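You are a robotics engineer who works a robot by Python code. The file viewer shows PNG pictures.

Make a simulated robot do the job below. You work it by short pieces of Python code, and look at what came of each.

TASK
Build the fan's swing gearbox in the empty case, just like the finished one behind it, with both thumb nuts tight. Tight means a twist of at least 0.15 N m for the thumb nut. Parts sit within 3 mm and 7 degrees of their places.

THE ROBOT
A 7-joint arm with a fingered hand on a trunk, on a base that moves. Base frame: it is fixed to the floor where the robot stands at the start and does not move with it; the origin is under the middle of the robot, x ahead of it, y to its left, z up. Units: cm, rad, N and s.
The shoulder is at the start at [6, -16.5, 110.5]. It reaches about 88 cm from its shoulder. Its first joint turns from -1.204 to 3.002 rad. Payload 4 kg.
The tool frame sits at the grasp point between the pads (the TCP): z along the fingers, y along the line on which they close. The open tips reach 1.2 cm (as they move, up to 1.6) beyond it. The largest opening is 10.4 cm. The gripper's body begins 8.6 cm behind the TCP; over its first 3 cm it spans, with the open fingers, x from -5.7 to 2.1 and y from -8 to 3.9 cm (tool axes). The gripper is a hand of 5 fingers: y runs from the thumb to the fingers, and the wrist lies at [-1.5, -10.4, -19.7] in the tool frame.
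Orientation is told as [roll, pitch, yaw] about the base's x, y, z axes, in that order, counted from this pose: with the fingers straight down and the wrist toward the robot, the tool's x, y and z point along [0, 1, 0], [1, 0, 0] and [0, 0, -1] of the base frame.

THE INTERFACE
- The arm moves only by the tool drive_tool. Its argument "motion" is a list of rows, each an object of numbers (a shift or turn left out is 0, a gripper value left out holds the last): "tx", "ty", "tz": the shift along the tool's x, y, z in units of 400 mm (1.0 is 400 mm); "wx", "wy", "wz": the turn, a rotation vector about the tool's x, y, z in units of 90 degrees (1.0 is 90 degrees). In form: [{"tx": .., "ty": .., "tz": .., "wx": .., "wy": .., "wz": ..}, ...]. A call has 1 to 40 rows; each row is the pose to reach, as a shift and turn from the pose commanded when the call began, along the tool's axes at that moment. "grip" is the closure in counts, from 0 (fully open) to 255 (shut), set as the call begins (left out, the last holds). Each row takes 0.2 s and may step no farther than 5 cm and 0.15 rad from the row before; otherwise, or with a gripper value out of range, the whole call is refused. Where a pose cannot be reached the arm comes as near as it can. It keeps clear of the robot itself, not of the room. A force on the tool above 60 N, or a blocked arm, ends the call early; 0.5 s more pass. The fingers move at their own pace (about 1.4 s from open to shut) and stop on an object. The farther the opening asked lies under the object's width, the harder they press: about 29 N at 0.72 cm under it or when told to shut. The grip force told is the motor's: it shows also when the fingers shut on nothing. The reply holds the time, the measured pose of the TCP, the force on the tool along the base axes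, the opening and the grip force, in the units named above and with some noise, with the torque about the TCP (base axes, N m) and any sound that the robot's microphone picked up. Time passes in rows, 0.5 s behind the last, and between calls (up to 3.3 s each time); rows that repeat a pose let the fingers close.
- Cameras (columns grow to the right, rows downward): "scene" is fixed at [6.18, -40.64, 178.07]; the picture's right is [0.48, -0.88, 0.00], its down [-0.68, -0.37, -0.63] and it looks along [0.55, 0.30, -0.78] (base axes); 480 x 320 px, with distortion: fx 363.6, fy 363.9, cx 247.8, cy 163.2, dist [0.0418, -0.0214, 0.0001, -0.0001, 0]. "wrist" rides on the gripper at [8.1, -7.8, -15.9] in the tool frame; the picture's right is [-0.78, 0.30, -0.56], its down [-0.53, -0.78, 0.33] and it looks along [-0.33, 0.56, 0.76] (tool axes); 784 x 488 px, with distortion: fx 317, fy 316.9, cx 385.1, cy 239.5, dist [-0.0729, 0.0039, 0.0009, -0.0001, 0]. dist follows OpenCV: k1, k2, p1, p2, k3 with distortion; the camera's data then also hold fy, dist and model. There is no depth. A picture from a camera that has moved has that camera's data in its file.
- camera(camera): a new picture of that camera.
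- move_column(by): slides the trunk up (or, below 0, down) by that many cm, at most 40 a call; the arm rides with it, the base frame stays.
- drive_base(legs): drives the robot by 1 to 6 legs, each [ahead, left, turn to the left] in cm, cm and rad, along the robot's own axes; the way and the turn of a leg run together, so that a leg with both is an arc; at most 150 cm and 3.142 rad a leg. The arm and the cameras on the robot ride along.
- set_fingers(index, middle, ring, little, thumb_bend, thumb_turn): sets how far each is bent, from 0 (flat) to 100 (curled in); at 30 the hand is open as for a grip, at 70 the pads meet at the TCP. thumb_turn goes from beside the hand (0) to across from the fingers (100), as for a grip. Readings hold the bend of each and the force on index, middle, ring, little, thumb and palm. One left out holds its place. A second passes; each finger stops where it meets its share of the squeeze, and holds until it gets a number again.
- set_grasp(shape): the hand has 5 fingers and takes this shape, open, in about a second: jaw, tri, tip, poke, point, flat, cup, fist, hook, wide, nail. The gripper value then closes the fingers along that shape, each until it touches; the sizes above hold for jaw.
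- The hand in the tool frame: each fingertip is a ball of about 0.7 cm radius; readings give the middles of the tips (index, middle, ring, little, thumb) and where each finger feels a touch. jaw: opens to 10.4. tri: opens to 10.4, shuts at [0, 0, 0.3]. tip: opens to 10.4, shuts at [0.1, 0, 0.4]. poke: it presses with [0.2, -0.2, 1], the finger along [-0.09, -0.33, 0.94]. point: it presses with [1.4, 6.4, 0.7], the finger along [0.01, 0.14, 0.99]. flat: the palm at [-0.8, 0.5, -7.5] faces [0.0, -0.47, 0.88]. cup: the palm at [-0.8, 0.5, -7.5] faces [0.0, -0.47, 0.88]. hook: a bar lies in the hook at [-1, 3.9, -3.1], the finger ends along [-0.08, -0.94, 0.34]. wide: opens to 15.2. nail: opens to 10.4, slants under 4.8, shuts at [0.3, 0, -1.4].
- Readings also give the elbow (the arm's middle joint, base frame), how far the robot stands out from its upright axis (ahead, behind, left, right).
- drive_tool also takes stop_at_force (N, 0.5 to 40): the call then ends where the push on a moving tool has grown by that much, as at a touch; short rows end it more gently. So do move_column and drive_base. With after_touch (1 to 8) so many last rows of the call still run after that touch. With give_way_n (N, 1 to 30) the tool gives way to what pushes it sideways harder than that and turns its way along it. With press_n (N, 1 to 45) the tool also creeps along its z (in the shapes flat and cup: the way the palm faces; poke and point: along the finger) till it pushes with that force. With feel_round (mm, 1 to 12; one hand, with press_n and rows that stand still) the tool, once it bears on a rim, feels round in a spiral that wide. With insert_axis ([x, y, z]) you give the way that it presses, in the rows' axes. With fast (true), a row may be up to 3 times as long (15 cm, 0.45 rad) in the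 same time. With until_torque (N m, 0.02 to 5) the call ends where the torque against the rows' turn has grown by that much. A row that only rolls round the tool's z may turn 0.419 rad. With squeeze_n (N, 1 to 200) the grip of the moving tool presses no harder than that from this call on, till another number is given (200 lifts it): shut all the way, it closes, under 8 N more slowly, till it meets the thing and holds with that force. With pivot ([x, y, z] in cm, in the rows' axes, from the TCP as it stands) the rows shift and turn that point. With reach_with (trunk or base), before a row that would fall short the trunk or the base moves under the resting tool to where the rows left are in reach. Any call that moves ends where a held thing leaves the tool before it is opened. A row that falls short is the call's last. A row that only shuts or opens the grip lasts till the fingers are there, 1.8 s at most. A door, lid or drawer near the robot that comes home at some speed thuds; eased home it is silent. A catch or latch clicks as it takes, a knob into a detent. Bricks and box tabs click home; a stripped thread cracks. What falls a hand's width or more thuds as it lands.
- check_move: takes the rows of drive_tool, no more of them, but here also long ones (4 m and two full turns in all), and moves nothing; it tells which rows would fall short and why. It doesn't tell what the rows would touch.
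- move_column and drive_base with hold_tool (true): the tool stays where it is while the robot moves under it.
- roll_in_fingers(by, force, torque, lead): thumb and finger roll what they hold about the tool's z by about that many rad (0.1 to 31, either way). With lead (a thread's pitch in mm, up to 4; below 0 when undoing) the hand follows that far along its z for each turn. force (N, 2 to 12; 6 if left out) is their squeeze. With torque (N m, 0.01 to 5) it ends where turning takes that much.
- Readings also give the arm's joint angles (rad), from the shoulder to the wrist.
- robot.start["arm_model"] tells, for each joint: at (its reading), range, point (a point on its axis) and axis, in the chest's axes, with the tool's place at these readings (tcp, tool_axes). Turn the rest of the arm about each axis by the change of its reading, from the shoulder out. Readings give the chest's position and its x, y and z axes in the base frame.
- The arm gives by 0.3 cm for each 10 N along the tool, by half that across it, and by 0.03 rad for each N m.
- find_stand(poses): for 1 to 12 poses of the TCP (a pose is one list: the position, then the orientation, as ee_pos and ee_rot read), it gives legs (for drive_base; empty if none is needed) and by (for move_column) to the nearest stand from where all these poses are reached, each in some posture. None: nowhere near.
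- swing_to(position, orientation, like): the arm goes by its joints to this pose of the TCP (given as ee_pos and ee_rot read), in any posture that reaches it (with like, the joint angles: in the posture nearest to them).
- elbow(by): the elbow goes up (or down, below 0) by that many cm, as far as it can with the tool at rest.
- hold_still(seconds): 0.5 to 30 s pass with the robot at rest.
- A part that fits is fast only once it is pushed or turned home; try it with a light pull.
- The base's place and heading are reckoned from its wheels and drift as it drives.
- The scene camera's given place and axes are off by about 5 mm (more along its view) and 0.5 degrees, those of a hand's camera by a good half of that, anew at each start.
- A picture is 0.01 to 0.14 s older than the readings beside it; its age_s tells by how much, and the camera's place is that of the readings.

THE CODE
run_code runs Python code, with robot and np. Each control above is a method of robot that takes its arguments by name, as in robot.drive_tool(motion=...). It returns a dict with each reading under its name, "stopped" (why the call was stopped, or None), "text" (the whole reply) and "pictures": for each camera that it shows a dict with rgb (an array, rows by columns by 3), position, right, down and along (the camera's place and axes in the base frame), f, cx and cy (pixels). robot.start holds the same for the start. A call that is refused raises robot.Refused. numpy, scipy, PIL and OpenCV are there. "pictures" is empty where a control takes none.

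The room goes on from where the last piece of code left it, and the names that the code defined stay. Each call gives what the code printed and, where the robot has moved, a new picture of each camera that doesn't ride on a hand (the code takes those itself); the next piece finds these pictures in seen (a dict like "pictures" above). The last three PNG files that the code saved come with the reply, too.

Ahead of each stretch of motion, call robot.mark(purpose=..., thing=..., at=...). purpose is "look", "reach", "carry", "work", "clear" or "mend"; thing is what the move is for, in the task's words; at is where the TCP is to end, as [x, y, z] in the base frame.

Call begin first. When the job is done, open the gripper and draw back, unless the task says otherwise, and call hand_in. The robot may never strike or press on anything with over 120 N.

Request:
begin()

```text
The code runs in /workdir/runs/start0.
t: 0.0
ee_pos: [24.88, 18.95, 105.7]
ee_rot: [0.0, 0.003, 0.0]
force: [-0.2, 0.8, 0.2]
torque: [-0.05, 0.02, 0.0]
gripper_width: 10.34
finger_force: 0.1
shape: jaw
bend: [30.0, 30.0, 30.0, 30.0, 30.0, 97.0]
finger forces: [0.0, 0.0, 0.0, 0.1, 0.0, 0.0]
fingertips: [[0.58, 5.8, 0.27], [-1.18, 5.95, 0.38], [-2.78, 5.96, -0.04], [-4.34, 5.65, -1.94], [0.02, -5.92, 0.21]]
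joint angles: [2.292, -0.159, -1.389, 2.042, 1.714, -1.688, 2.215]
elbow: [30.7, -8.98, 132.61]
trunk travel left (down, up): [-60.0, 31.0]
robot x, y, heading: [0.03, 0.0, -0.001]
stands out: [39.1, 24.0, 24.0, 24.0]
chest position: [0.15, 0.02, 110.49]
chest axes: [[1.0, 0.0, -0.0016], [0.0, 1.0, 0.0002], [0.0016, -0.0002, 1.0]]
at 0 s; pictures: scene
```

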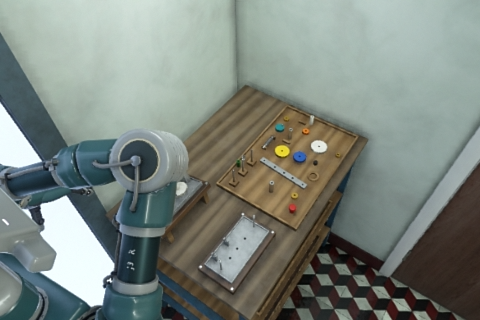

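```python
import numpy as np, cv2, json
from PIL import Image
print(robot.start.keys())
for k,v in robot.start.items():
    if k not in('pictures','text'): print(k, v)
r=robot.camera(camera='wrist')
print(r['text'])
print({k:v for k,v in r['pictures']['wrist'].items() if k!='rgb'})
Image.fromarray(r['pictures']['wrist']['rgb']).save('w0.png')
s=robot.camera(camera='scene')['pictures']['scene']
print({k:v for k,v in s.items() if k!='rgb'})
Image.fromarray(s['rgb']).resize((1440,960),Image.BICUBIC).save('s0.png')
```

```text
dict_keys(['stopped', 'text', 't', 'ee_pos', 'ee_rot', 'force', 'torque', 'gripper_width', 'finger_force', 'shape', 'bend', 'finger forces', 'fingertips', 'joint angles', 'elbow', 'trunk travel left (down, up)', 'robot x, y, heading', 'stands out', 'chest position', 'chest axes', 'pictures', 'arm_model'])
stopped None
t 0.0
ee_pos [24.88, 18.95, 105.7]
ee_rot [0.0, 0.003, 0.0]
force [-0.2, 0.8, 0.2]
torque [-0.05, 0.02, 0.0]
gripper_width 10.34
finger_force 0.1
shape jaw
bend [30.0, 30.0, 30.0, 30.0, 30.0, 97.0]
finger forces [0.0, 0.0, 0.0, 0.1, 0.0, 0.0]
fingertips [[0.58, 5.8, 0.27], [-1.18, 5.95, 0.38], [-2.78, 5.96, -0.04], [-4.34, 5.65, -1.94], [0.02, -5.92, 0.21]]
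joint angles [2.292, -0.159, -1.389, 2.042, 1.714, -1.688, 2.215]
elbow [30.7, -8.98, 132.61]
trunk travel left (down, up) [-60.0, 31.0]
robot x, y, heading [0.03, 0.0, -0.001]
stands out [39.1, 24.0, 24.0, 24.0]
chest position [0.15, 0.02, 110.49]
chest axes [[1.0, 0.0, -0.0016], [0.0, 1.0, 0.0002], [0.0016, -0.0002, 1.0]]
arm_model {'at': [2.29109, -0.15865, -1.38858, 2.04116, 1.71426, -1.68843, 2.215], 'range': [[-1.15192, 2.96706], [-0.40143, 2.56563], [-2.56563, 2.56563], [0.03491, 2.51327], [-2.86234, 2.86234], [-2.00713, 2.00713], [-3.00197, 3.00197]], 'point': [[5.82, -9.48, 0.0], [5.82, -16.48, 0.0], [13.38, -14.87, 6.66], [30.55, -9.16, 22.25], [26.05, 0.13, 20.72], [14.16, 17.41, 14.93], [17.48, 17.41, 10.54]], 'axis': [[0.0, -1.0, 0.0002], [0.6608, -0.0001, -0.7505], [0.7411, 0.1582, 0.6525], [-0.6284, -0.1788, 0.7571], [-0.5466, 0.7939, -0.2663], [0.6376, 0.6007, 0.4823], [0.6033, 0.0, -0.7975]], 'slides': [False, False, False, False, False, False, False], 'tcp': [24.64, 18.91, -4.78], 'tool_axes': [[-0.0001, 1.0, -0.0001], [1.0, 0.0001, 0.0019], [0.0019, -0.0001, -1.0]]}
taken
{'position': array([ 17.1 ,  26.89, 121.64]), 'right': array([ 0.2966, -0.7764,  0.556 ]), 'down': array([-0.7776, -0.5343, -0.3314]), 'along': array([ 0.5544, -0.334 , -0.7623]), 'f': 317.0, 'cx': 385.1, 'cy': 239.5, 'fy': 316.9, 'dist': array([-0.0729,  0.0039,  0.0009, -0.0001,  0.    ]), 'model': 'radial', 'age_s': 0.03}
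{'position': array([  6.18, -40.64, 178.07]), 'right': array([ 0.4799, -0.8773,  0.    ]), 'down': array([-0.6828, -0.3735, -0.628 ]), 'along': array([ 0.5509,  0.3013, -0.7783]), 'f': 363.6, 'cx': 247.8, 'cy': 163.2, 'fy': 363.9, 'dist': array([ 0.0418, -0.0214,  0.0001, -0.0001,  0.    ]), 'model': 'radial', 'age_s': 0.025}
at 0 s; pictures: w0.png, s0.png
```

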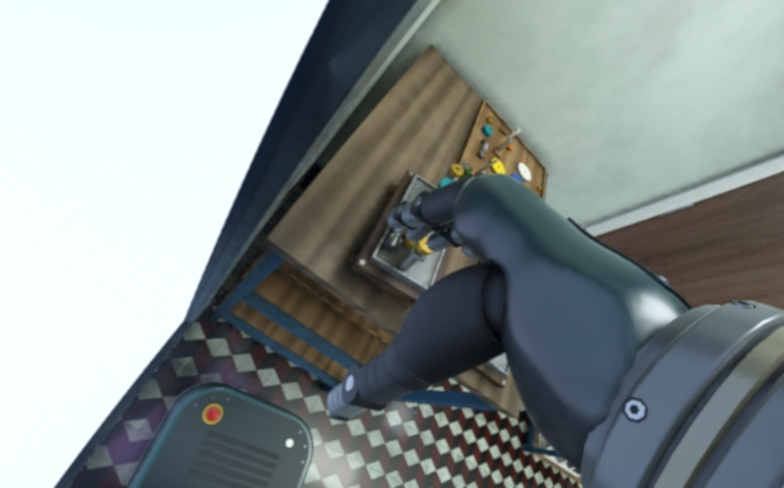

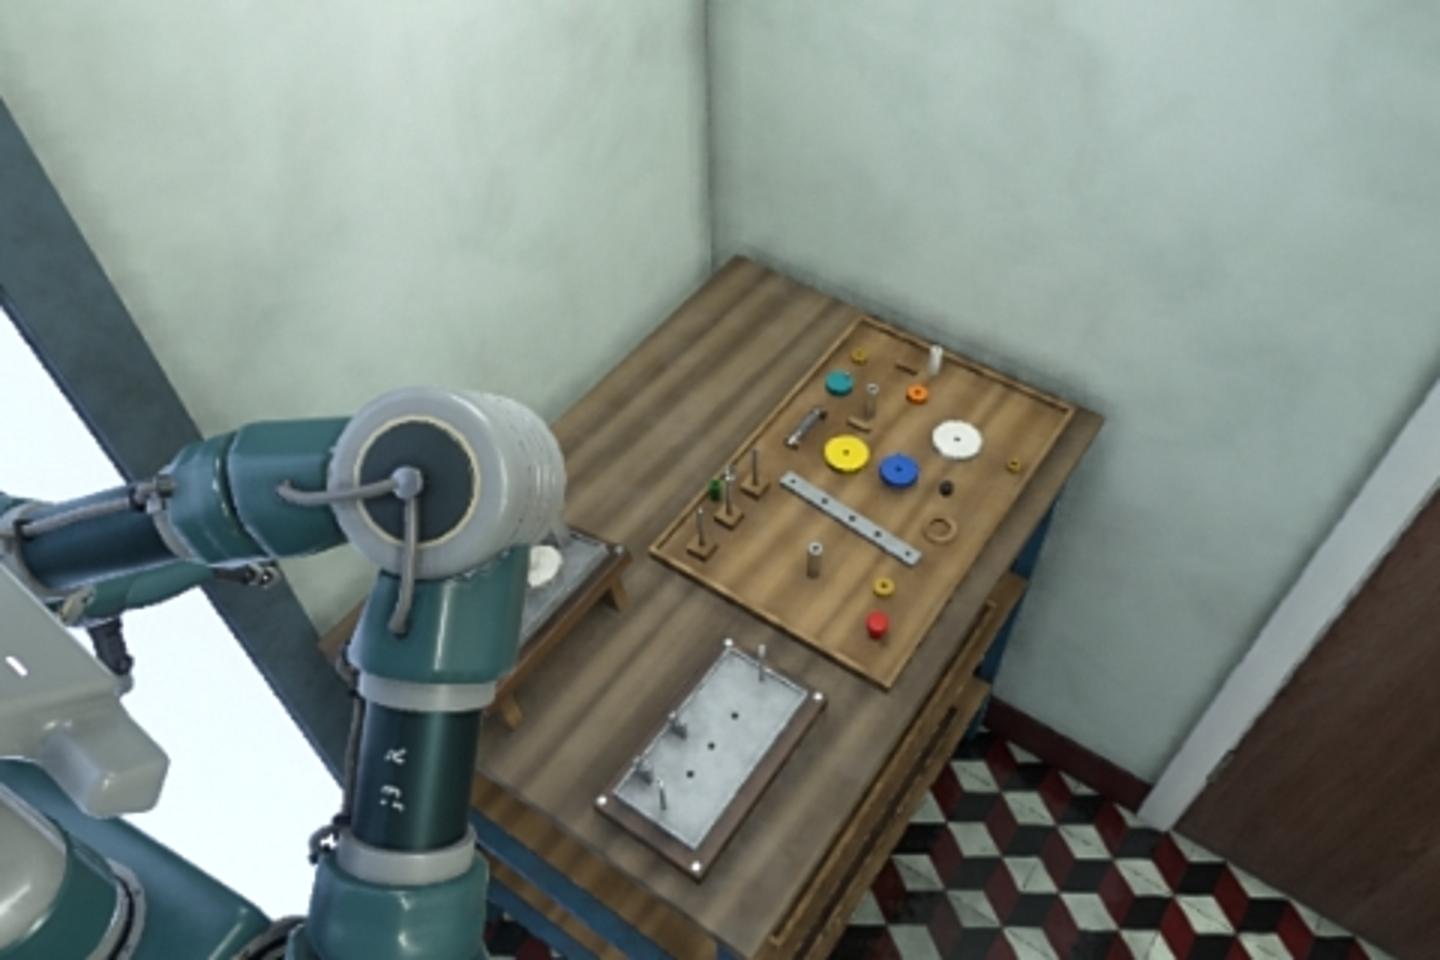

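```python
import os, pickle
from scipy.spatial.transform import Rotation as Rot
def K_of(p): return np.array([[p['f'],0,p['cx']],[0,p['fy'],p['cy']],[0,0,1.]])
def Rc(p): return np.array([p['right'],p['down'],p['along']],float)  # world->cam
def ray(p,u,v):
    n=cv2.undistortPointsIter(np.array([[[u,v]]],float),K_of(p),np.array(p['dist'],float),None,None,(cv2.TERM_CRITERIA_COUNT|cv2.TERM_CRITERIA_EPS,50,1e-9))[0,0]
    d=Rc(p).T@np.array([n[0],n[1],1.]); return d/np.linalg.norm(d)
def onz(p,u,v,z):
    d=ray(p,u,v); o=np.array(p['position'],float); return o+d*(z-o[2])/d[2]
def proj(p,X):
    X=np.atleast_2d(np.array(X,float)); c=(X-np.array(p['position']))@Rc(p).T
    x=c[:,0]/c[:,2]; y=c[:,1]/c[:,2]; k1,k2,p1,p2,k3=p['dist']; r2=x*x+y*y; f=1+k1*r2+k2*r2*r2+k3*r2**3
    xd=x*f+2*p1*x*y+p2*(r2+2*x*x); yd=y*f+p1*(r2+2*y*y)+2*p2*x*y
    return np.stack([p['f']*xd+p['cx'],p['fy']*yd+p['cy']],1)
def tri(obs):
    A=np.zeros((3,3));b=np.zeros(3)
    for p,u,v in obs:
        d=ray(p,u,v);M=np.eye(3)-np.outer(d,d);A+=M;b+=M@np.array(p['position'])
    X=np.linalg.solve(A,b)
    return X,[np.round(proj(p,X)[0]-[u,v],1) for p,u,v in obs]
def snap(cam,n=6):
    ps=[robot.camera(camera=cam)['pictures'][cam] for i in range(n)]
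    p=dict(ps[-1]); p['rgb']=np.mean([q['rgb'].astype(np.float32) for q in ps],0)
    for k in('position','right','down','along'): p[k]=np.mean([q[k] for q in ps],0)
    return p
def crop(p,x0,y0,x1,y1,s,name,gamma=1.0,grid=True,pts=None):
    im=np.clip(p['rgb'],0,255).astype(np.float32)
    M=np.array([[1/s,0,x0],[0,1/s,y0]])
    o=cv2.warpAffine(im,M,(int((x1-x0)*s),int((y1-y0)*s)),flags=cv2.INTER_CUBIC|cv2.WARP_INVERSE_MAP)
    o=(255*(np.clip(o,0,255)/255)**gamma).astype(np.uint8).copy()
    if grid:
        st=10 if (x1-x0)<150 else (20 if (x1-x0)<320 else 50)
        for x in range(int(np.ceil(x0/st))*st,int(x1),st):
            X=int((x-x0)*s); cv2.line(o,(X,0),(X,8),(255,0,0),1); cv2.putText(o,str(x),(X-12,20),cv2.FONT_HERSHEY_SIMPLEX,0.4,(255,0,0),1)
        for y in range(int(np.ceil(y0/st))*st,int(y1),st):
            Y=int((y-y0)*s); cv2.line(o,(0,Y),(8,Y),(255,0,0),1); cv2.putText(o,str(y),(10,Y+4),cv2.FONT_HERSHEY_SIMPLEX,0.4,(255,0,0),1)
    if pts is not None:
        for (u,v) in pts:
            cv2.circle(o,(int(round((u-x0)*s)),int(round((v-y0)*s))),1,(255,0,255),-1)
    Image.fromarray(o).save(name)
S0=snap('scene',12); W0=snap('wrist',8)
crop(S0,205,95,370,235,7,'a.png')
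crop(S0,150,165,290,300,8,'b.png')
crop(W0,340,80,570,310,5,'c.png',0.8)
print(tri([(S0,319,146.3),(W0,524,172)]))
print(tri([(S0,246.5,85),(W0,432,46)]))
```

```text
(array([ 91.56758306, -22.11393544,  83.29861715]), [array([0. , 0.4]), array([ 0.1, -0.5])])
(array([110.4752874 ,  17.00194172,  81.5470696 ]), [array([0. , 0.1]), array([-0. , -0.1])])
at 0 s; pictures: a.png, b.png, c.png
```

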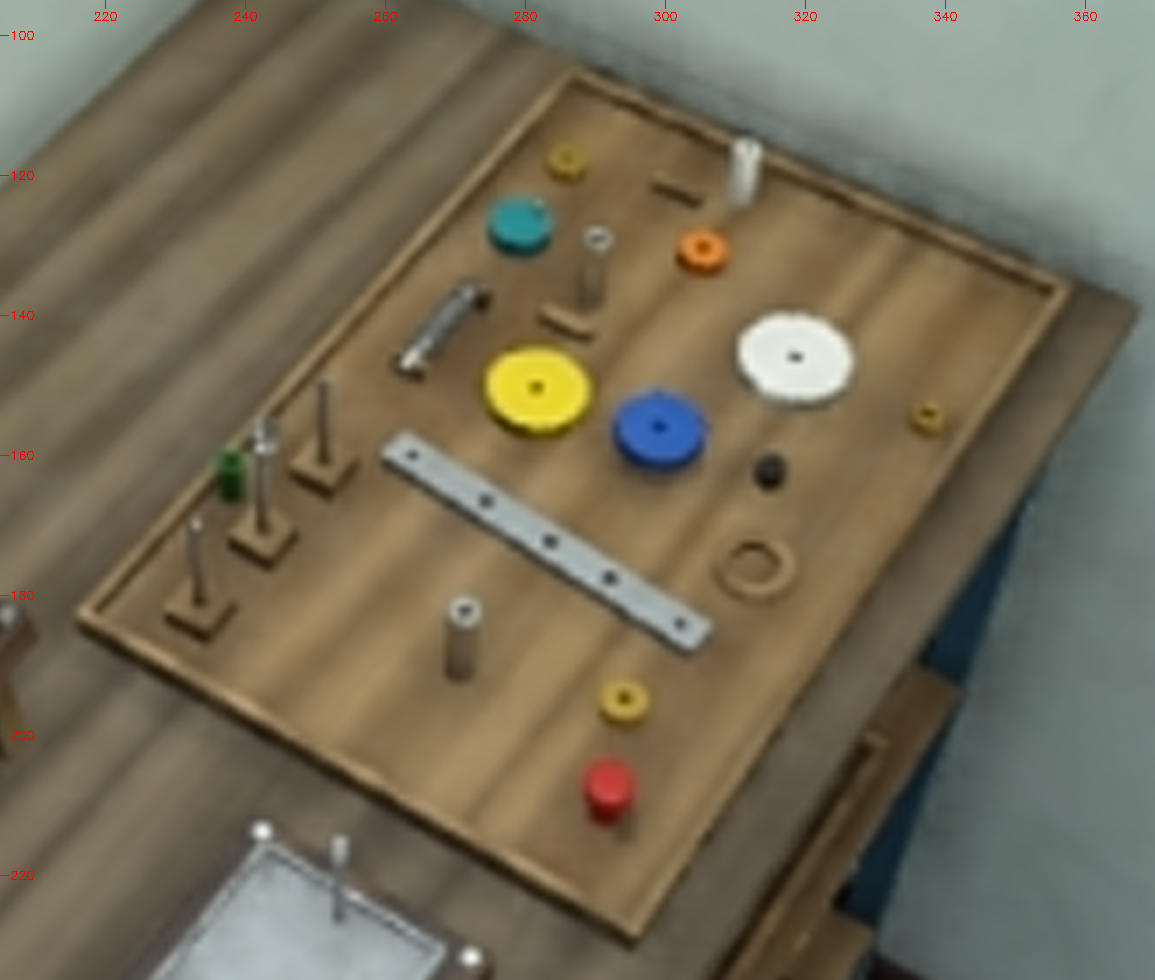

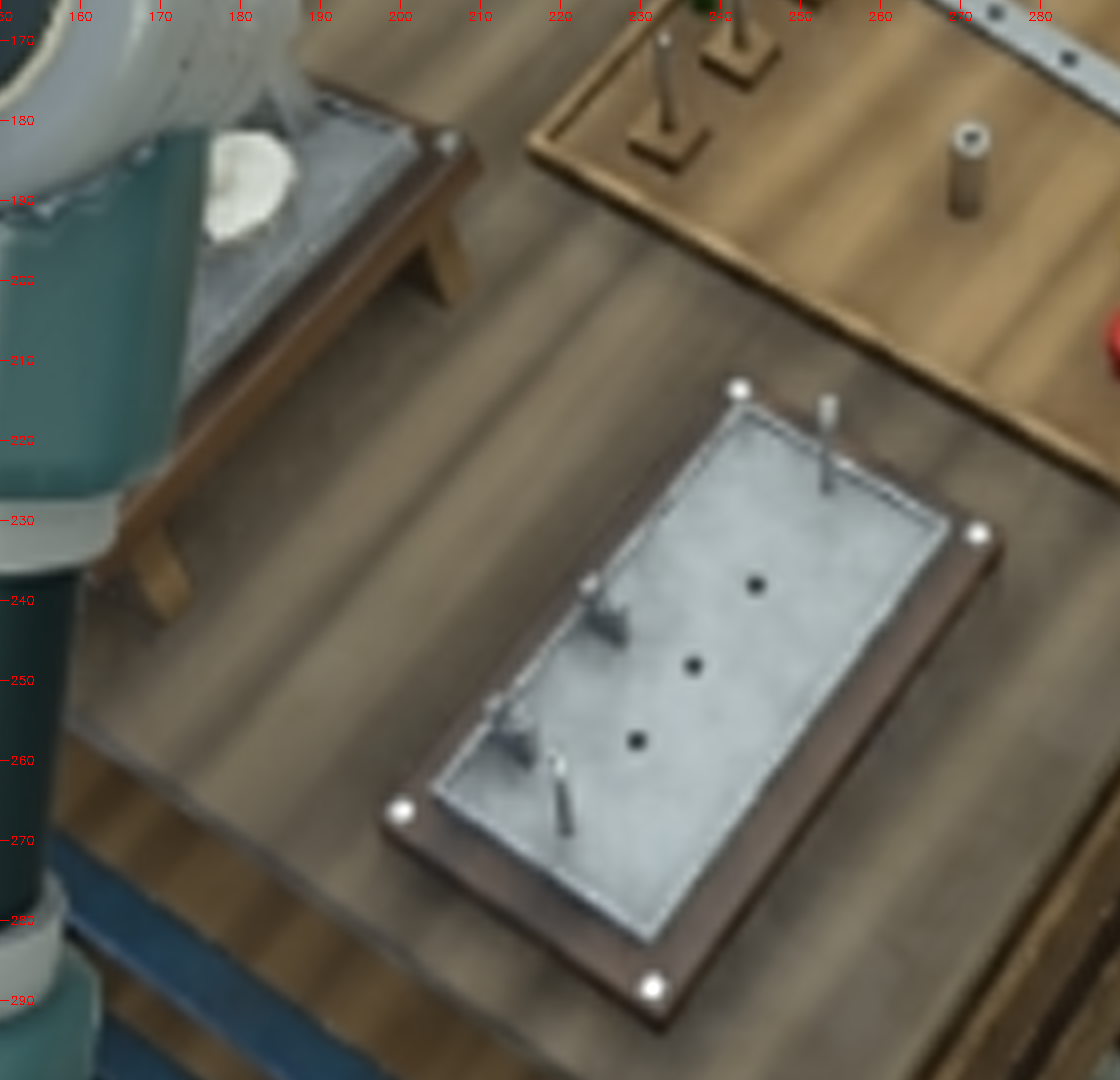

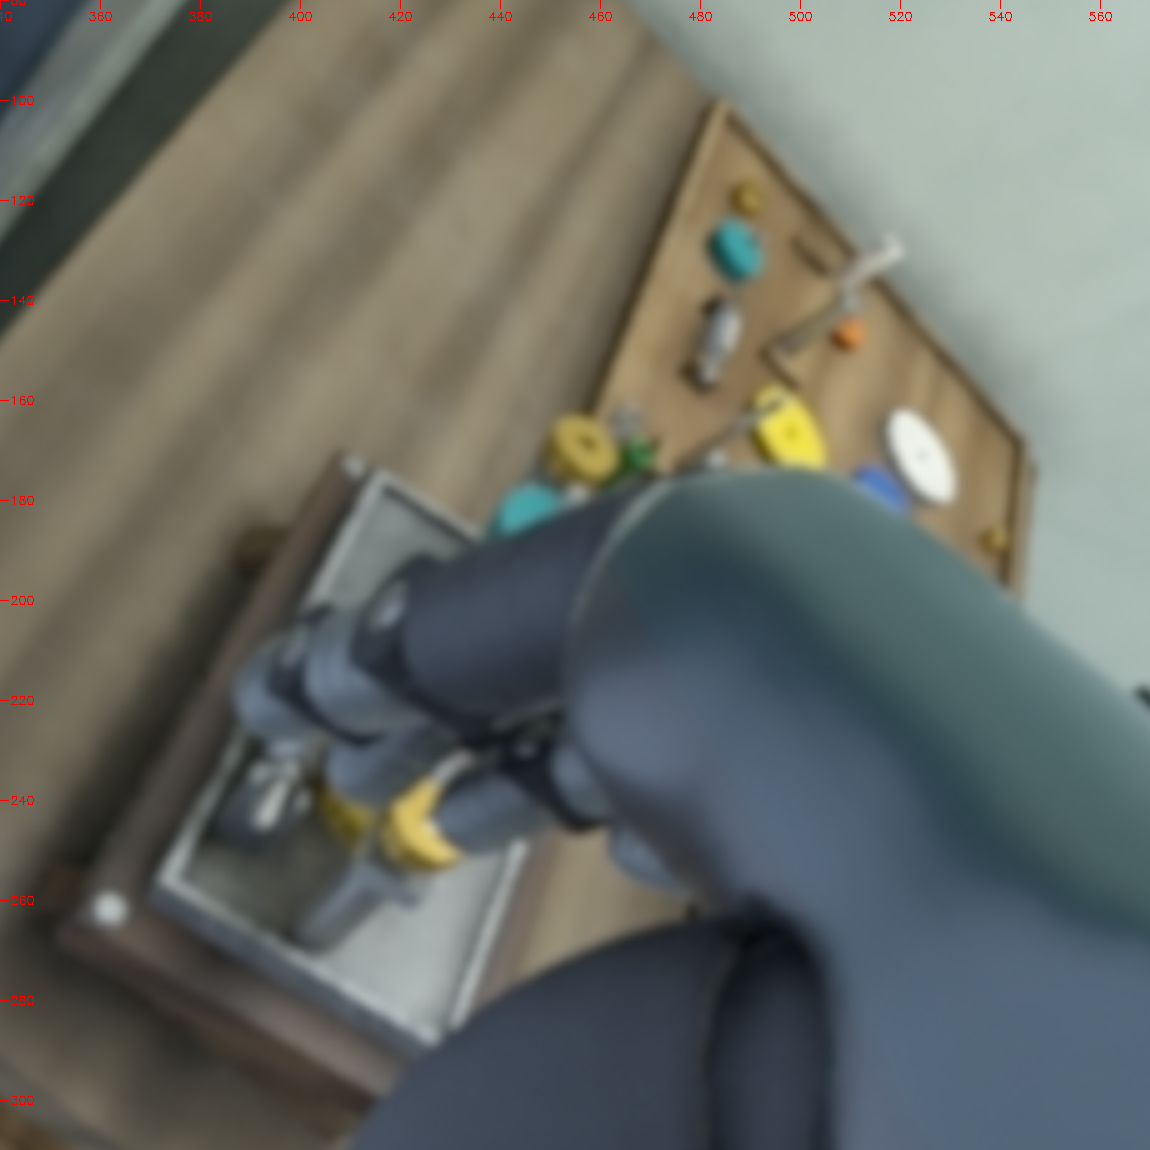

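```python
def ortho(p,z,x0,x1,y0,y1,s,name=None,gamma=1.0,step=5,pts=None):
    # picture: up=+x, left=+y
    H=int((x1-x0)*s);Wd=int((y1-y0)*s)
    xs=x1-(np.arange(H))/s; ys=y1-(np.arange(Wd))/s
    X,Y=np.meshgrid(xs,ys,indexing='ij')
    P=np.stack([X.ravel(),Y.ravel(),np.full(X.size,z)],1)
    uv=proj(p,P).astype(np.float32)
    c=(P-np.array(p['position']))@Rc(p).T
    bad=(c[:,2]<=0.1)|(np.hypot(c[:,0],c[:,1])>1.8*c[:,2]); uv[bad]=-10
    o=cv2.remap(np.asarray(p['rgb'],np.float32),uv[:,0].reshape(H,Wd),uv[:,1].reshape(H,Wd),cv2.INTER_CUBIC)
    o=(255*(np.clip(o,0,255)/255)**gamma).astype(np.uint8).copy()
    if step:
        for x in np.arange(np.ceil(x0/step)*step,x1,step):
            r_=int((x1-x)*s); cv2.line(o,(0,r_),(8,r_),(255,0,0),1); cv2.putText(o,'%g'%x,(10,r_+4),cv2.FONT_HERSHEY_SIMPLEX,0.4,(255,0,0),1)
        for y in np.arange(np.ceil(y0/step)*step,y1,step):
            c_=int((y1-y)*s); cv2.line(o,(c_,0),(c_,8),(255,0,0),1); cv2.putText(o,'%g'%y,(c_-10,20),cv2.FONT_HERSHEY_SIMPLEX,0.4,(255,0,0),1)
    if pts is not None:
        for q in pts: cv2.circle(o,(int(round((y1-q[1])*s)),int(round((x1-q[0])*s))),2,(255,0,255),-1)
    if name: Image.fromarray(o).save(name)
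    return o
ortho(S0,82,20,120,-50,30,11,'a.png')
ortho(W0,88,20,120,-50,30,11,'b.png')
for n,(u,v) in dict(tl=(246.5,85),tr=(367.5,138.5),near=(158,254),nr=(254,317)).items(): print(n,onz(S0,u,v,81.5))
```

```text
tl [110.56192135  17.06040806  81.5       ]
tr [105.17950746 -35.52586927  81.5       ]
near [33.40965536  3.20583269 81.5       ]
nr [ 31.42862539 -28.62433602  81.5       ]
at 0 s; pictures: a.png, b.png
```

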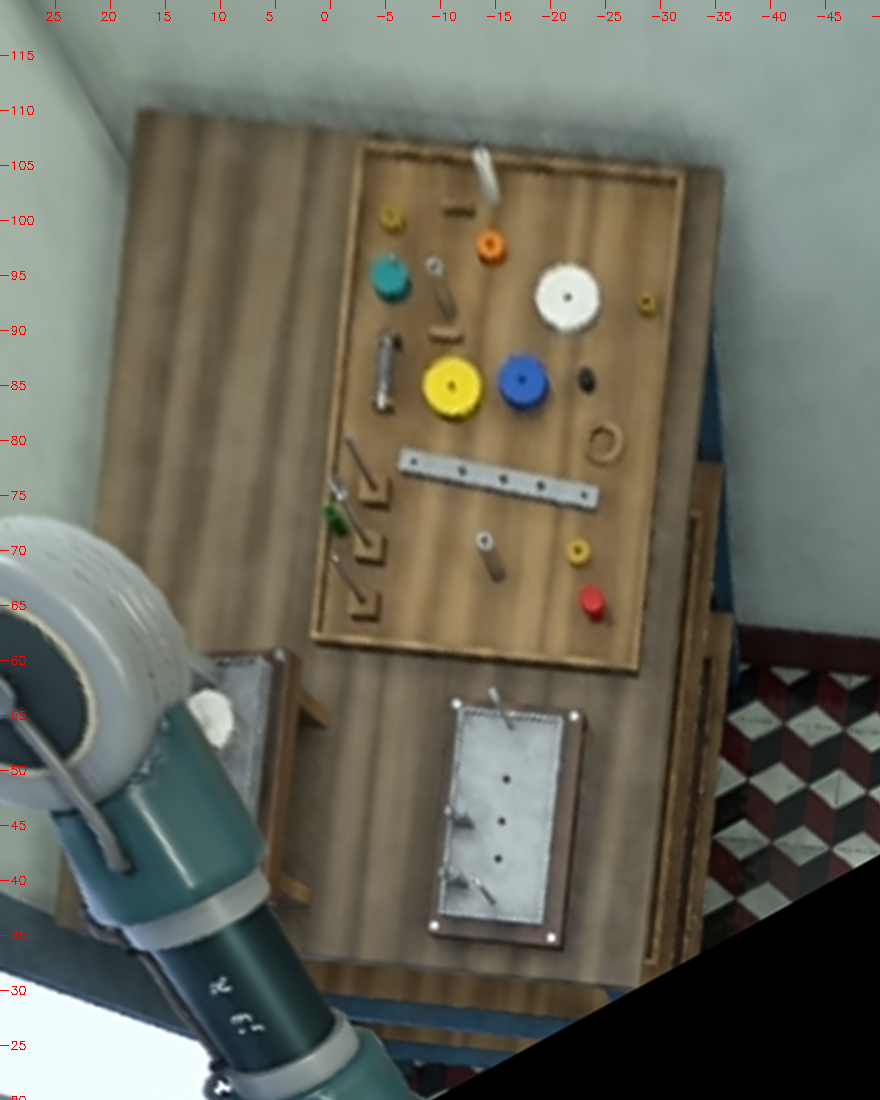

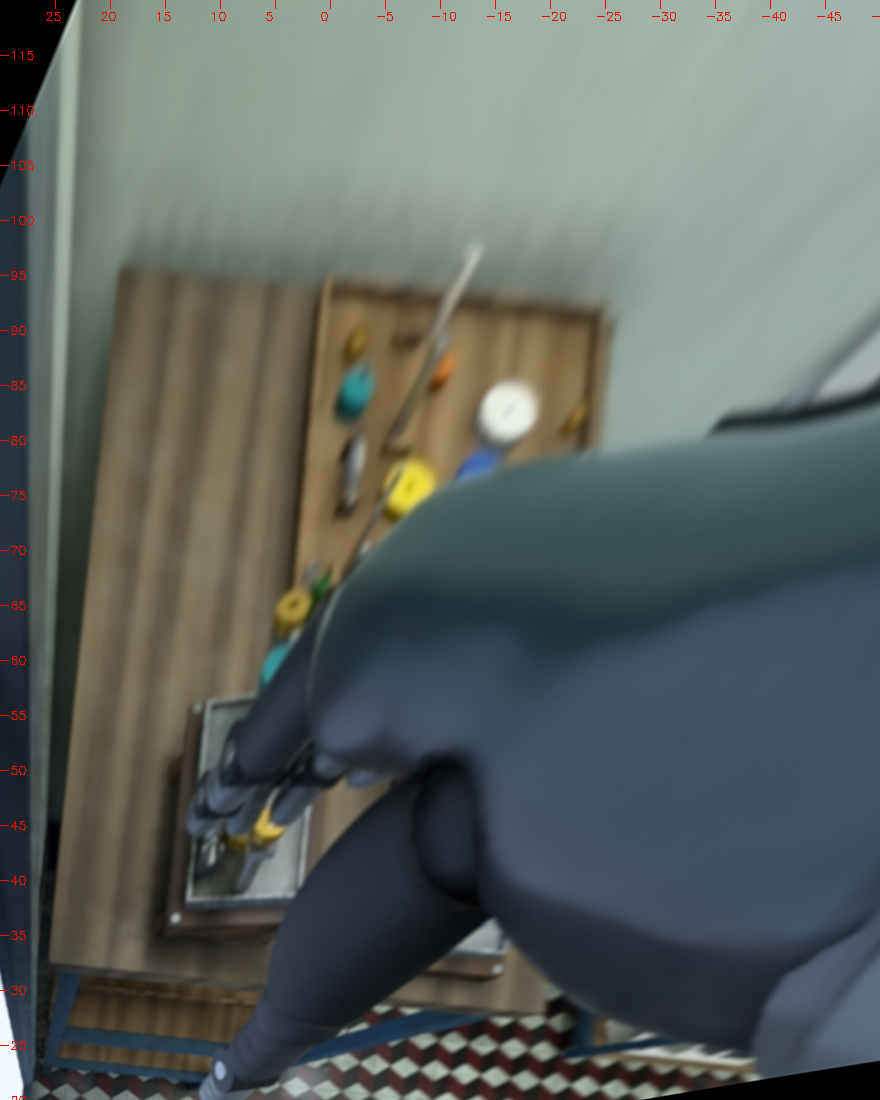

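```python
R0=np.array([[0,1,0],[1,0,0],[0,0,-1.]]).T
def Rof(rpy): return Rot.from_euler('xyz',rpy).as_matrix()@R0
def rpyof(R): return Rot.from_matrix(R@R0.T).as_euler('xyz')
AM=robot.start['arm_model']
q_at=np.array(AM['at']); AX=np.array(AM['axis']); AX/=np.linalg.norm(AX,axis=1)[:,None]; PT=np.array(AM['point']); RNG=np.array(AM['range'])
T_tcp=np.array(AM['tcp']); T_R=np.array(AM['tool_axes']).T
def fk(q,full=False):
    R=np.eye(3);t=np.zeros(3);ax=[];pt=[]
    for i in range(7):
        ax.append(R@AX[i]);pt.append(R@PT[i]+t)
        Ri=Rot.from_rotvec(AX[i]*(q[i]-q_at[i])).as_matrix()
        t=t+R@(PT[i]-Ri@PT[i]);R=R@Ri
    p=R@T_tcp+t;Rt=R@T_R
    return (p,Rt,np.array(ax),np.array(pt)) if full else (p,Rt)
def ik(p,R,q0,it=80):
    q=np.array(q0,float)
    for k in range(it):
        pc,Rc_,ax,pt=fk(q,True)
        e=np.r_[(p-pc)/30,Rot.from_matrix(R@Rc_.T).as_rotvec()]
        if np.linalg.norm(e)<1e-4: break
        J=np.vstack([np.cross(ax,pc-pt).T/30,ax.T])
        dq=J.T@np.linalg.solve(J@J.T+1e-3*np.eye(6),e)
        dq*=min(1,0.3/np.abs(dq).max())
        q=np.clip(q+dq,RNG[:,0]+0.02,RNG[:,1]-0.02)
    return q,np.linalg.norm(e)
print(fk(robot.start['joint angles']))
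for yaw in (0,1.49):
    poses=[[100,-5.5,83,0,0,yaw],[101,-14.5,86,0,0,yaw],[92,-29,83,0,0,yaw],[38,-15,86,0,0,yaw],[54,-16,98,0,0,yaw],[64,-24,83,0,0,yaw]]
    r=robot.find_stand(poses=poses); print(yaw,r['text'] if r else r)
for (u,v) in[(456,170),(445,182),(425,245)]:
    print([np.round(onz(W0,u,v,z),1) for z in(90,94,98)])
ortho(S0,0,-40,140,-130,40,5,'a.png',step=10)
ortho(W0,0,-60,140,-130,70,5,'b.png',step=10)
```

```text
(array([24.62985782, 18.90025005, -4.79645398]), array([[-1.00073405e-03,  9.99996885e-01,  2.97471832e-03],
       [ 9.99999224e-01,  1.00278764e-03, -7.52406125e-04],
       [-7.55194632e-04,  2.97397317e-03, -9.99997102e-01]]))
0 legs: [[45.0, -60.0, 0.0], [0.0, 0.0, 1.571]]
by: 0.0
1.49 legs: [[52.5, -60.0, 0.0], [0.0, 0.0, 1.571]]
by: 10.0
[array([61.6,  5. , 90. ]), array([56. ,  7.7, 94. ]), array([50.4, 10.5, 98. ])]
[array([57. ,  6.5, 90. ]), array([52. ,  9.1, 94. ]), array([46.9, 11.7, 98. ])]
[array([43.3,  6.9, 90. ]), array([40. ,  9.4, 94. ]), array([36.7, 11.9, 98. ])]
at 0 s; pictures: scene, a.png, b.png
```

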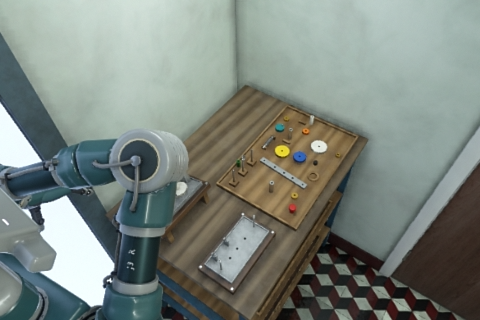

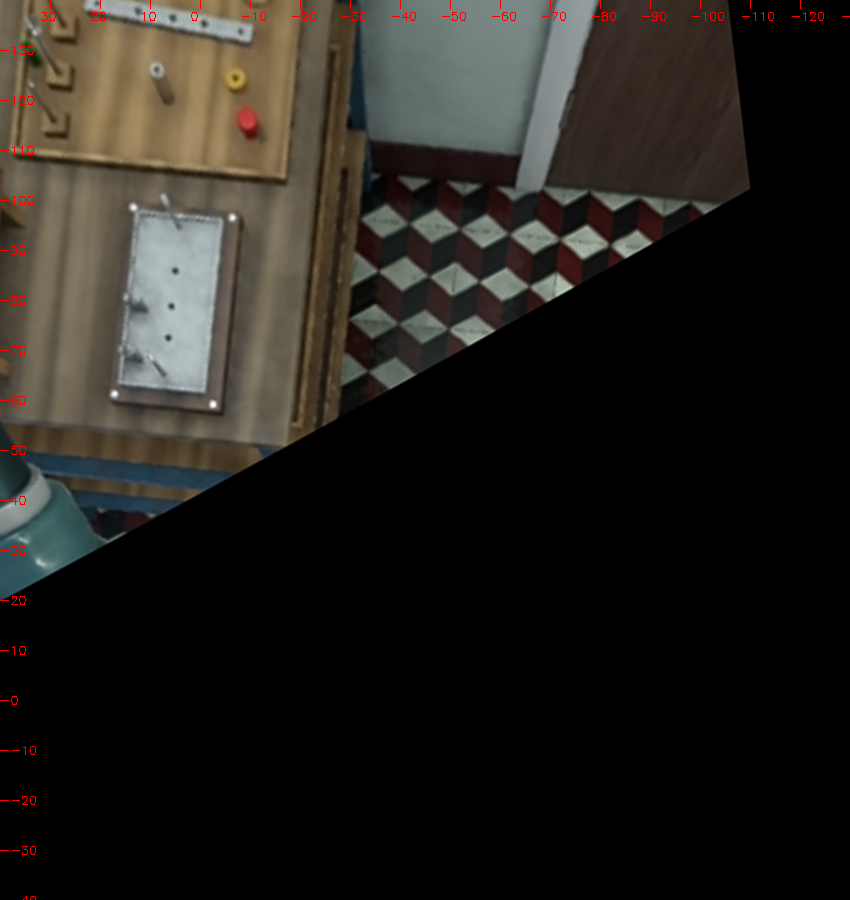

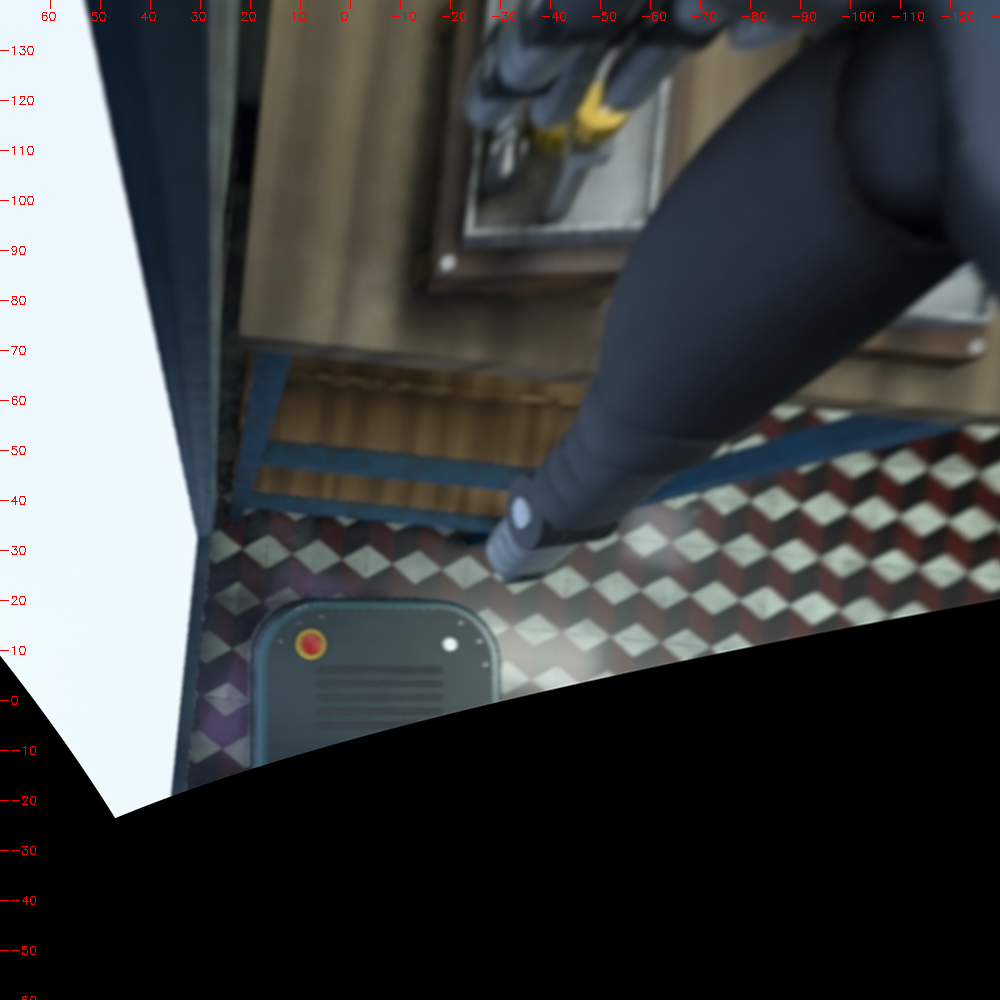

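```python
def Rz(a): return Rot.from_euler('z',a).as_matrix()
rng=np.random.default_rng(0)
seeds=[q_at]+[rng.uniform(RNG[:,0],RNG[:,1]) for i in range(5)]
from scipy.optimize import least_squares
def best_margin(p,R,q0=None):
    best=None
    for s in ([q0] if q0 is not None else [])+seeds[:3]:
        q,e=ik(p,R,s,60)
        if e>2e-3: continue
        # null-space climb to centre
        for k in range(25):
            pc,Rc_,ax,pt=fk(q,True)
            J=np.vstack([np.cross(ax,pc-pt).T/30,ax.T]); n=np.linalg.svd(J)[2][-1]
            m=lambda q:np.sum(np.exp(-4*(q-RNG[:,0]))+np.exp(-4*(RNG[:,1]-q)))
            c=[q+n*0.1,q-n*0.1]; c=min(c,key=m)
            c,e=ik(p,R,c,5)
            if e<2e-3 and m(c)<m(q): q=c
            else: break
        mg=np.min(np.minimum(q-RNG[:,0],RNG[:,1]-q))
        if best is None or mg>best[0]: best=(mg,q)
        break
    return best
import time;t0=time.time()
pts={'caseL':(38,-15,90),'caseR':(54,-16,98),'red':(64,-24,84),'shaft':(70,-4,88),'far':(100,-6,83),'fr':(92,-29,83),'bridge':(76,-15,83)}
for (bx,by,h) in[(50,-62,110.5),(50,-62,122),(50,-62,132)]:
    print(bx,by,h)
    for n,P in pts.items():
        out=[]
        for dy in(-0.8,-0.4,0,0.4,0.8,1.2,1.57):
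            pc=Rz(-1.49)@(np.array(P)-[bx,by,h]); b=best_margin(pc,Rof([0,0,dy]))
            out.append('  -- ' if b is None else '%5.2f'%b[0])
        print('  ',n.ljust(7),' '.join(out))
print(time.time()-t0)
```

```text
50 -62 110.5
   caseL    0.20  0.31  0.46  0.59  0.60  0.69  0.73
   caseR    0.45  0.41  0.33  0.33  0.39  0.51  0.66
   red      0.14  0.04   --   0.03  0.12  0.26  0.39
   shaft    0.49  0.60  0.68  0.74  0.88  0.85  0.68
   far      0.79  1.01  1.13  1.01  0.76  0.41   -- 
   fr       0.14  0.17  0.27  0.41  0.56  0.64  0.63
   bridge   0.39  0.33  0.34  0.43  0.56  0.72  0.76
50 -62 122
   caseL    0.20  0.30  0.47  0.61  0.67  0.74  0.71
   caseR    0.40  0.39  0.32  0.31  0.37  0.50  0.64
   red      0.23  0.21  0.17  0.20  0.28   --    -- 
   shaft    0.50  0.69  0.77  0.83  0.97  0.97  0.76
   far      0.94  1.19  1.18  0.97  0.63   --    -- 
   fr       0.31  0.34  0.43  0.56  0.59  0.54  0.77
   bridge   0.48  0.48  0.50  0.58  0.08  0.87  0.88
50 -62 132
   caseL    0.21  0.34  0.49  0.61  0.68  0.70   -- 
   caseR    0.33  0.42  0.41  0.40  0.47   --   0.73
   red      0.25  0.45  0.42  0.44  0.52  0.63   -- 
   shaft    0.57  0.77  0.94  1.01  0.02  0.91  0.89
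   far      1.04  1.03   --   0.63   --    --    -- 
   fr       0.55  0.58  0.66  0.69  0.78  0.77  0.81
   bridge   0.56  0.71  0.72  0.80  0.18  1.01  1.03
5.935474634170532
at 0 s; pictures: none, as the robot has not moved
```

```python
for (bx,by,h) in[(50,-68,120),(46,-68,122),(54,-68,122)]:
    print(bx,by,h)
    for n,P in pts.items():
        out=[];q0=None
        for dy in(-0.8,-0.4,0,0.4,0.8,1.2,1.57):
            pc=Rz(-1.49)@(np.array(P)-[bx,by,h]); b=best_margin(pc,Rof([0,0,dy]),q0)
            if b is not None:q0=b[1]
            out.append('  -- ' if b is None else '%5.2f'%b[0])
        print('  ',n.ljust(7),' '.join(out))
```

```text
50 -68 120
   caseL    0.18  0.32  0.47  0.59  0.66  0.68  0.63
   caseR    0.40  0.50  0.51  0.51  0.59  0.72  0.88
   red      0.32  0.34  0.31  0.34  0.43  0.57  0.71
   shaft    0.57  0.74  0.94  1.07  1.10  0.89  0.65
   far      0.95  1.05  0.93  0.65   --    --    -- 
   fr       0.42  0.44  0.52  0.65  0.79  0.87  0.68
   bridge   0.53  0.65  0.66  0.74  0.88  0.99  0.79
46 -68 122
   caseL    0.30  0.43  0.58  0.70  0.77  0.77  0.72
   caseR    0.44  0.51  0.48  0.49  0.58  0.73  0.85
   red      0.34  0.36  0.34  0.39  0.49  0.63  0.77
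   shaft    0.62  0.81  1.01  1.13  1.09  0.85  0.56
   far      0.86  0.85  0.67   --    --    --    -- 
   fr       0.53  0.56  0.66  0.80  0.94  0.82  0.64
   bridge   0.60  0.71  0.74  0.83  0.99  0.95  0.73
54 -68 122
   caseL     --   0.21  0.35  0.47  0.55  0.57  0.52
   caseR    0.42  0.52  0.57  0.56  0.62  0.75  0.91
   red      0.28  0.40  0.36  0.37  0.45  0.58  0.72
   shaft    0.56  0.70  0.93  1.07  1.06  0.95  0.71
   far      0.92  1.13  1.03  0.81  0.32   --    -- 
   fr       0.39  0.40  0.46  0.58  0.73  0.88  0.78
   bridge   0.51  0.67  0.67  0.73  0.86  1.04  0.84
at 0 s; pictures: none, as the robot has not moved
```

```python
def show(r,keys=('t','ee_pos','ee_rot','force','torque','gripper_width','finger_force','stopped')):
    print({k:r.get(k) for k in keys})
robot.mark(purpose='reach',thing='the parts tray and the empty case',at=[32,-39,106])
r=robot.drive_base(legs=[[0,-24,0]]); print(r['text'])
W1=snap('wrist'); crop(W1,0,0,784,488,1.5,'a.png',grid=False)
c=proj(W1,[47,8,92])[0]; crop(W1,c[0]-100,c[1]-90,c[0]+100,c[1]+90,6,'b.png',0.8)
```

```text
t: 2.3
ee_pos: [24.94, -5.46, 105.65]
ee_rot: [0.002, 0.003, -0.005]
force: [-0.2, 0.3, -0.1]
torque: [0.01, 0.0, 0.01]
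gripper_width: 10.34
finger_force: 0.0
shape: jaw
bend: [30.0, 30.0, 30.0, 30.0, 30.0, 97.0]
finger forces: [0.0, 0.1, 0.0, 0.0, 0.0, 0.1]
fingertips: [[0.58, 5.8, 0.27], [-1.18, 5.95, 0.38], [-2.78, 5.96, -0.04], [-4.34, 5.65, -1.94], [0.02, -5.92, 0.21]]
joint angles: [2.292, -0.159, -1.388, 2.04, 1.714, -1.688, 2.215]
elbow: [30.92, -33.86, 132.78]
trunk travel left (down, up): [-60.0, 31.0]
robot x, y, heading: [0.15, -24.29, -0.003]
stands out: [39.1, 24.0, 24.0, 24.0]
chest position: [0.18, -24.22, 110.56]
chest axes: [[1.0, -0.0056, -0.0016], [0.0056, 1.0, 0.0004], [0.0016, -0.0004, 1.0]]
at 2 s; pictures: scene, a.png, b.png
```

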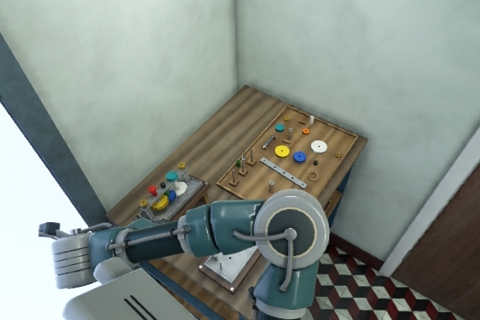

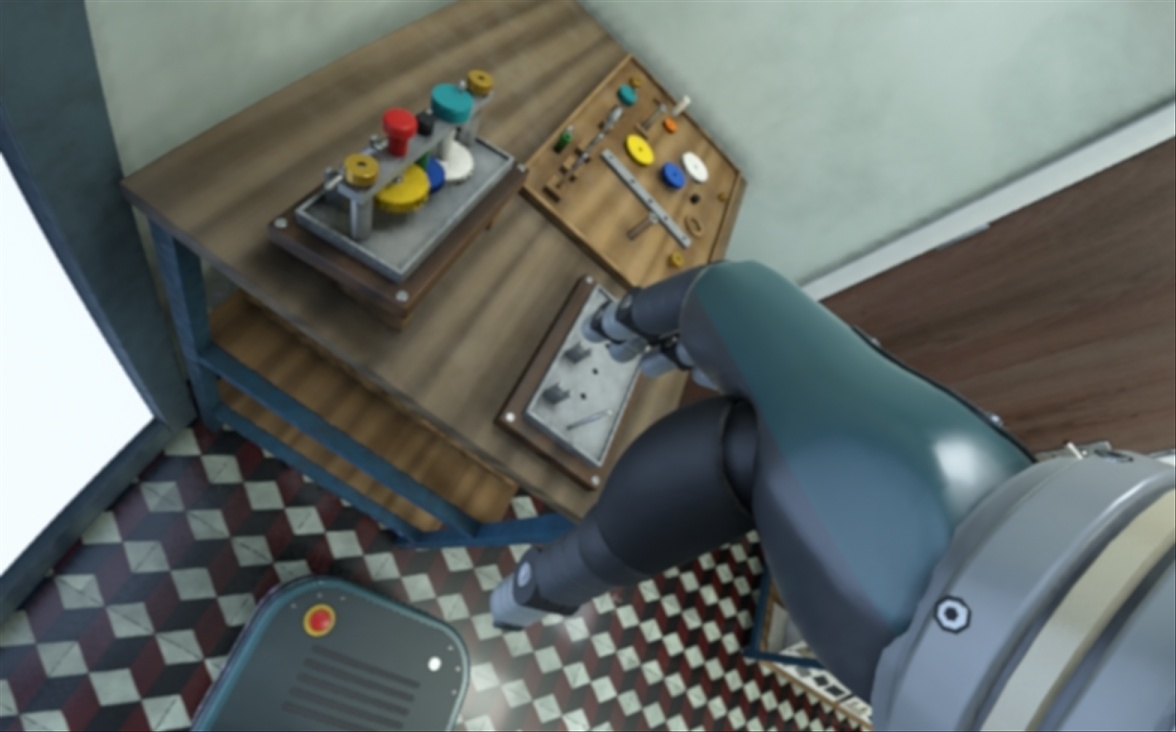

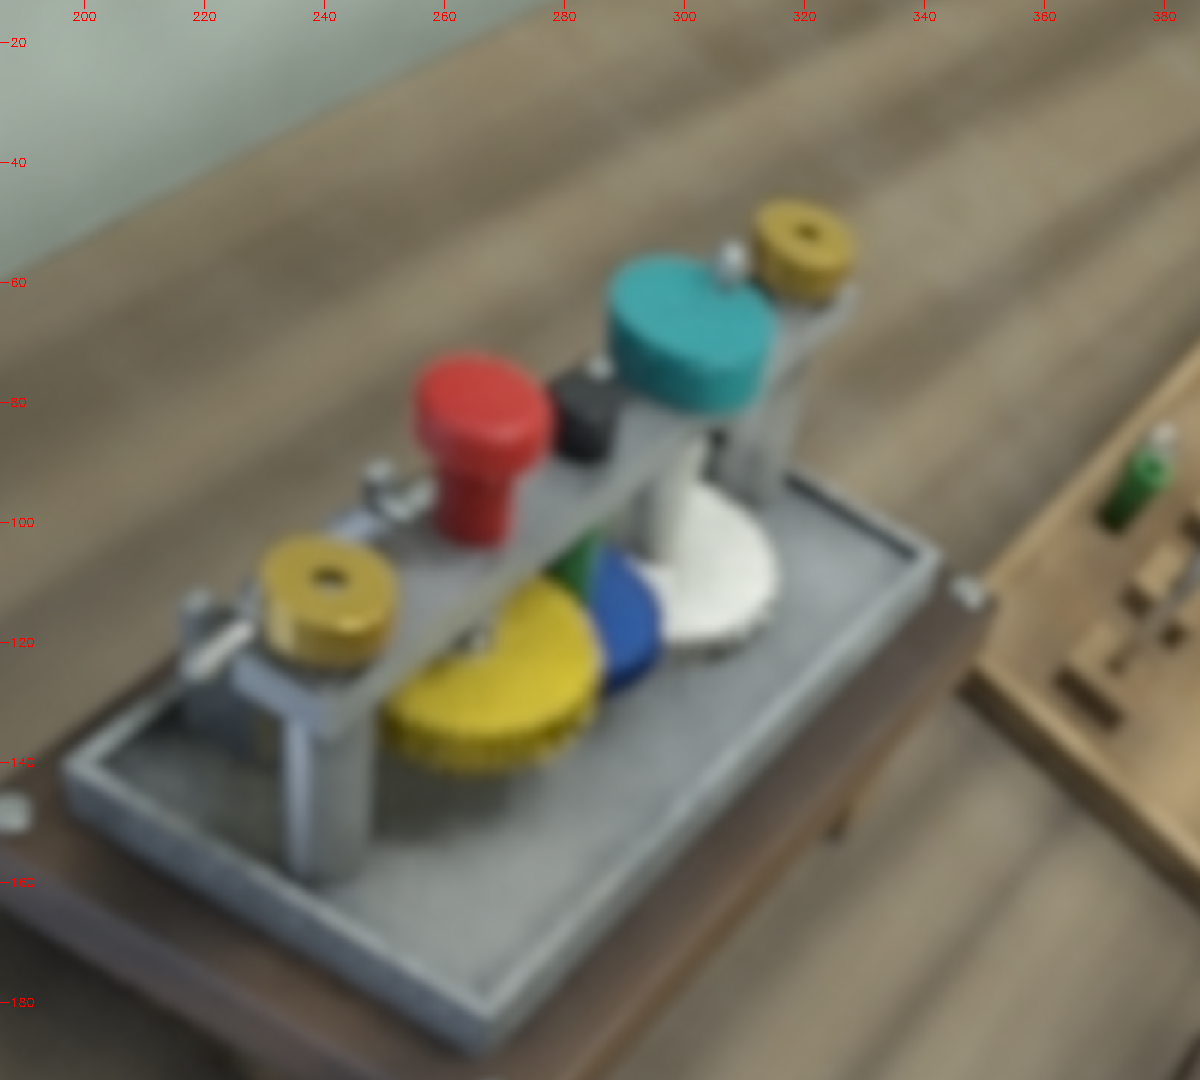

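```python
ortho(W1,0,-60,140,-230,50,4,'a.png',step=10)
crop(W1,420,330,620,488,6,'b.png',0.7)
print(onz(W1,502,436,0),onz(W1,575,480,0),onz(W1,275,361,0))
S1=snap('scene',12); crop(S1,115,150,225,245,10,'c.png',0.8)
```

```text
[  42.76637243 -153.40533503    0.        ] [  35.65771652 -227.63757871    0.        ] [ 3.30032867e+01 -2.74945275e+01 -1.42108547e-14]
at 2 s; pictures: a.png, b.png, c.png
```

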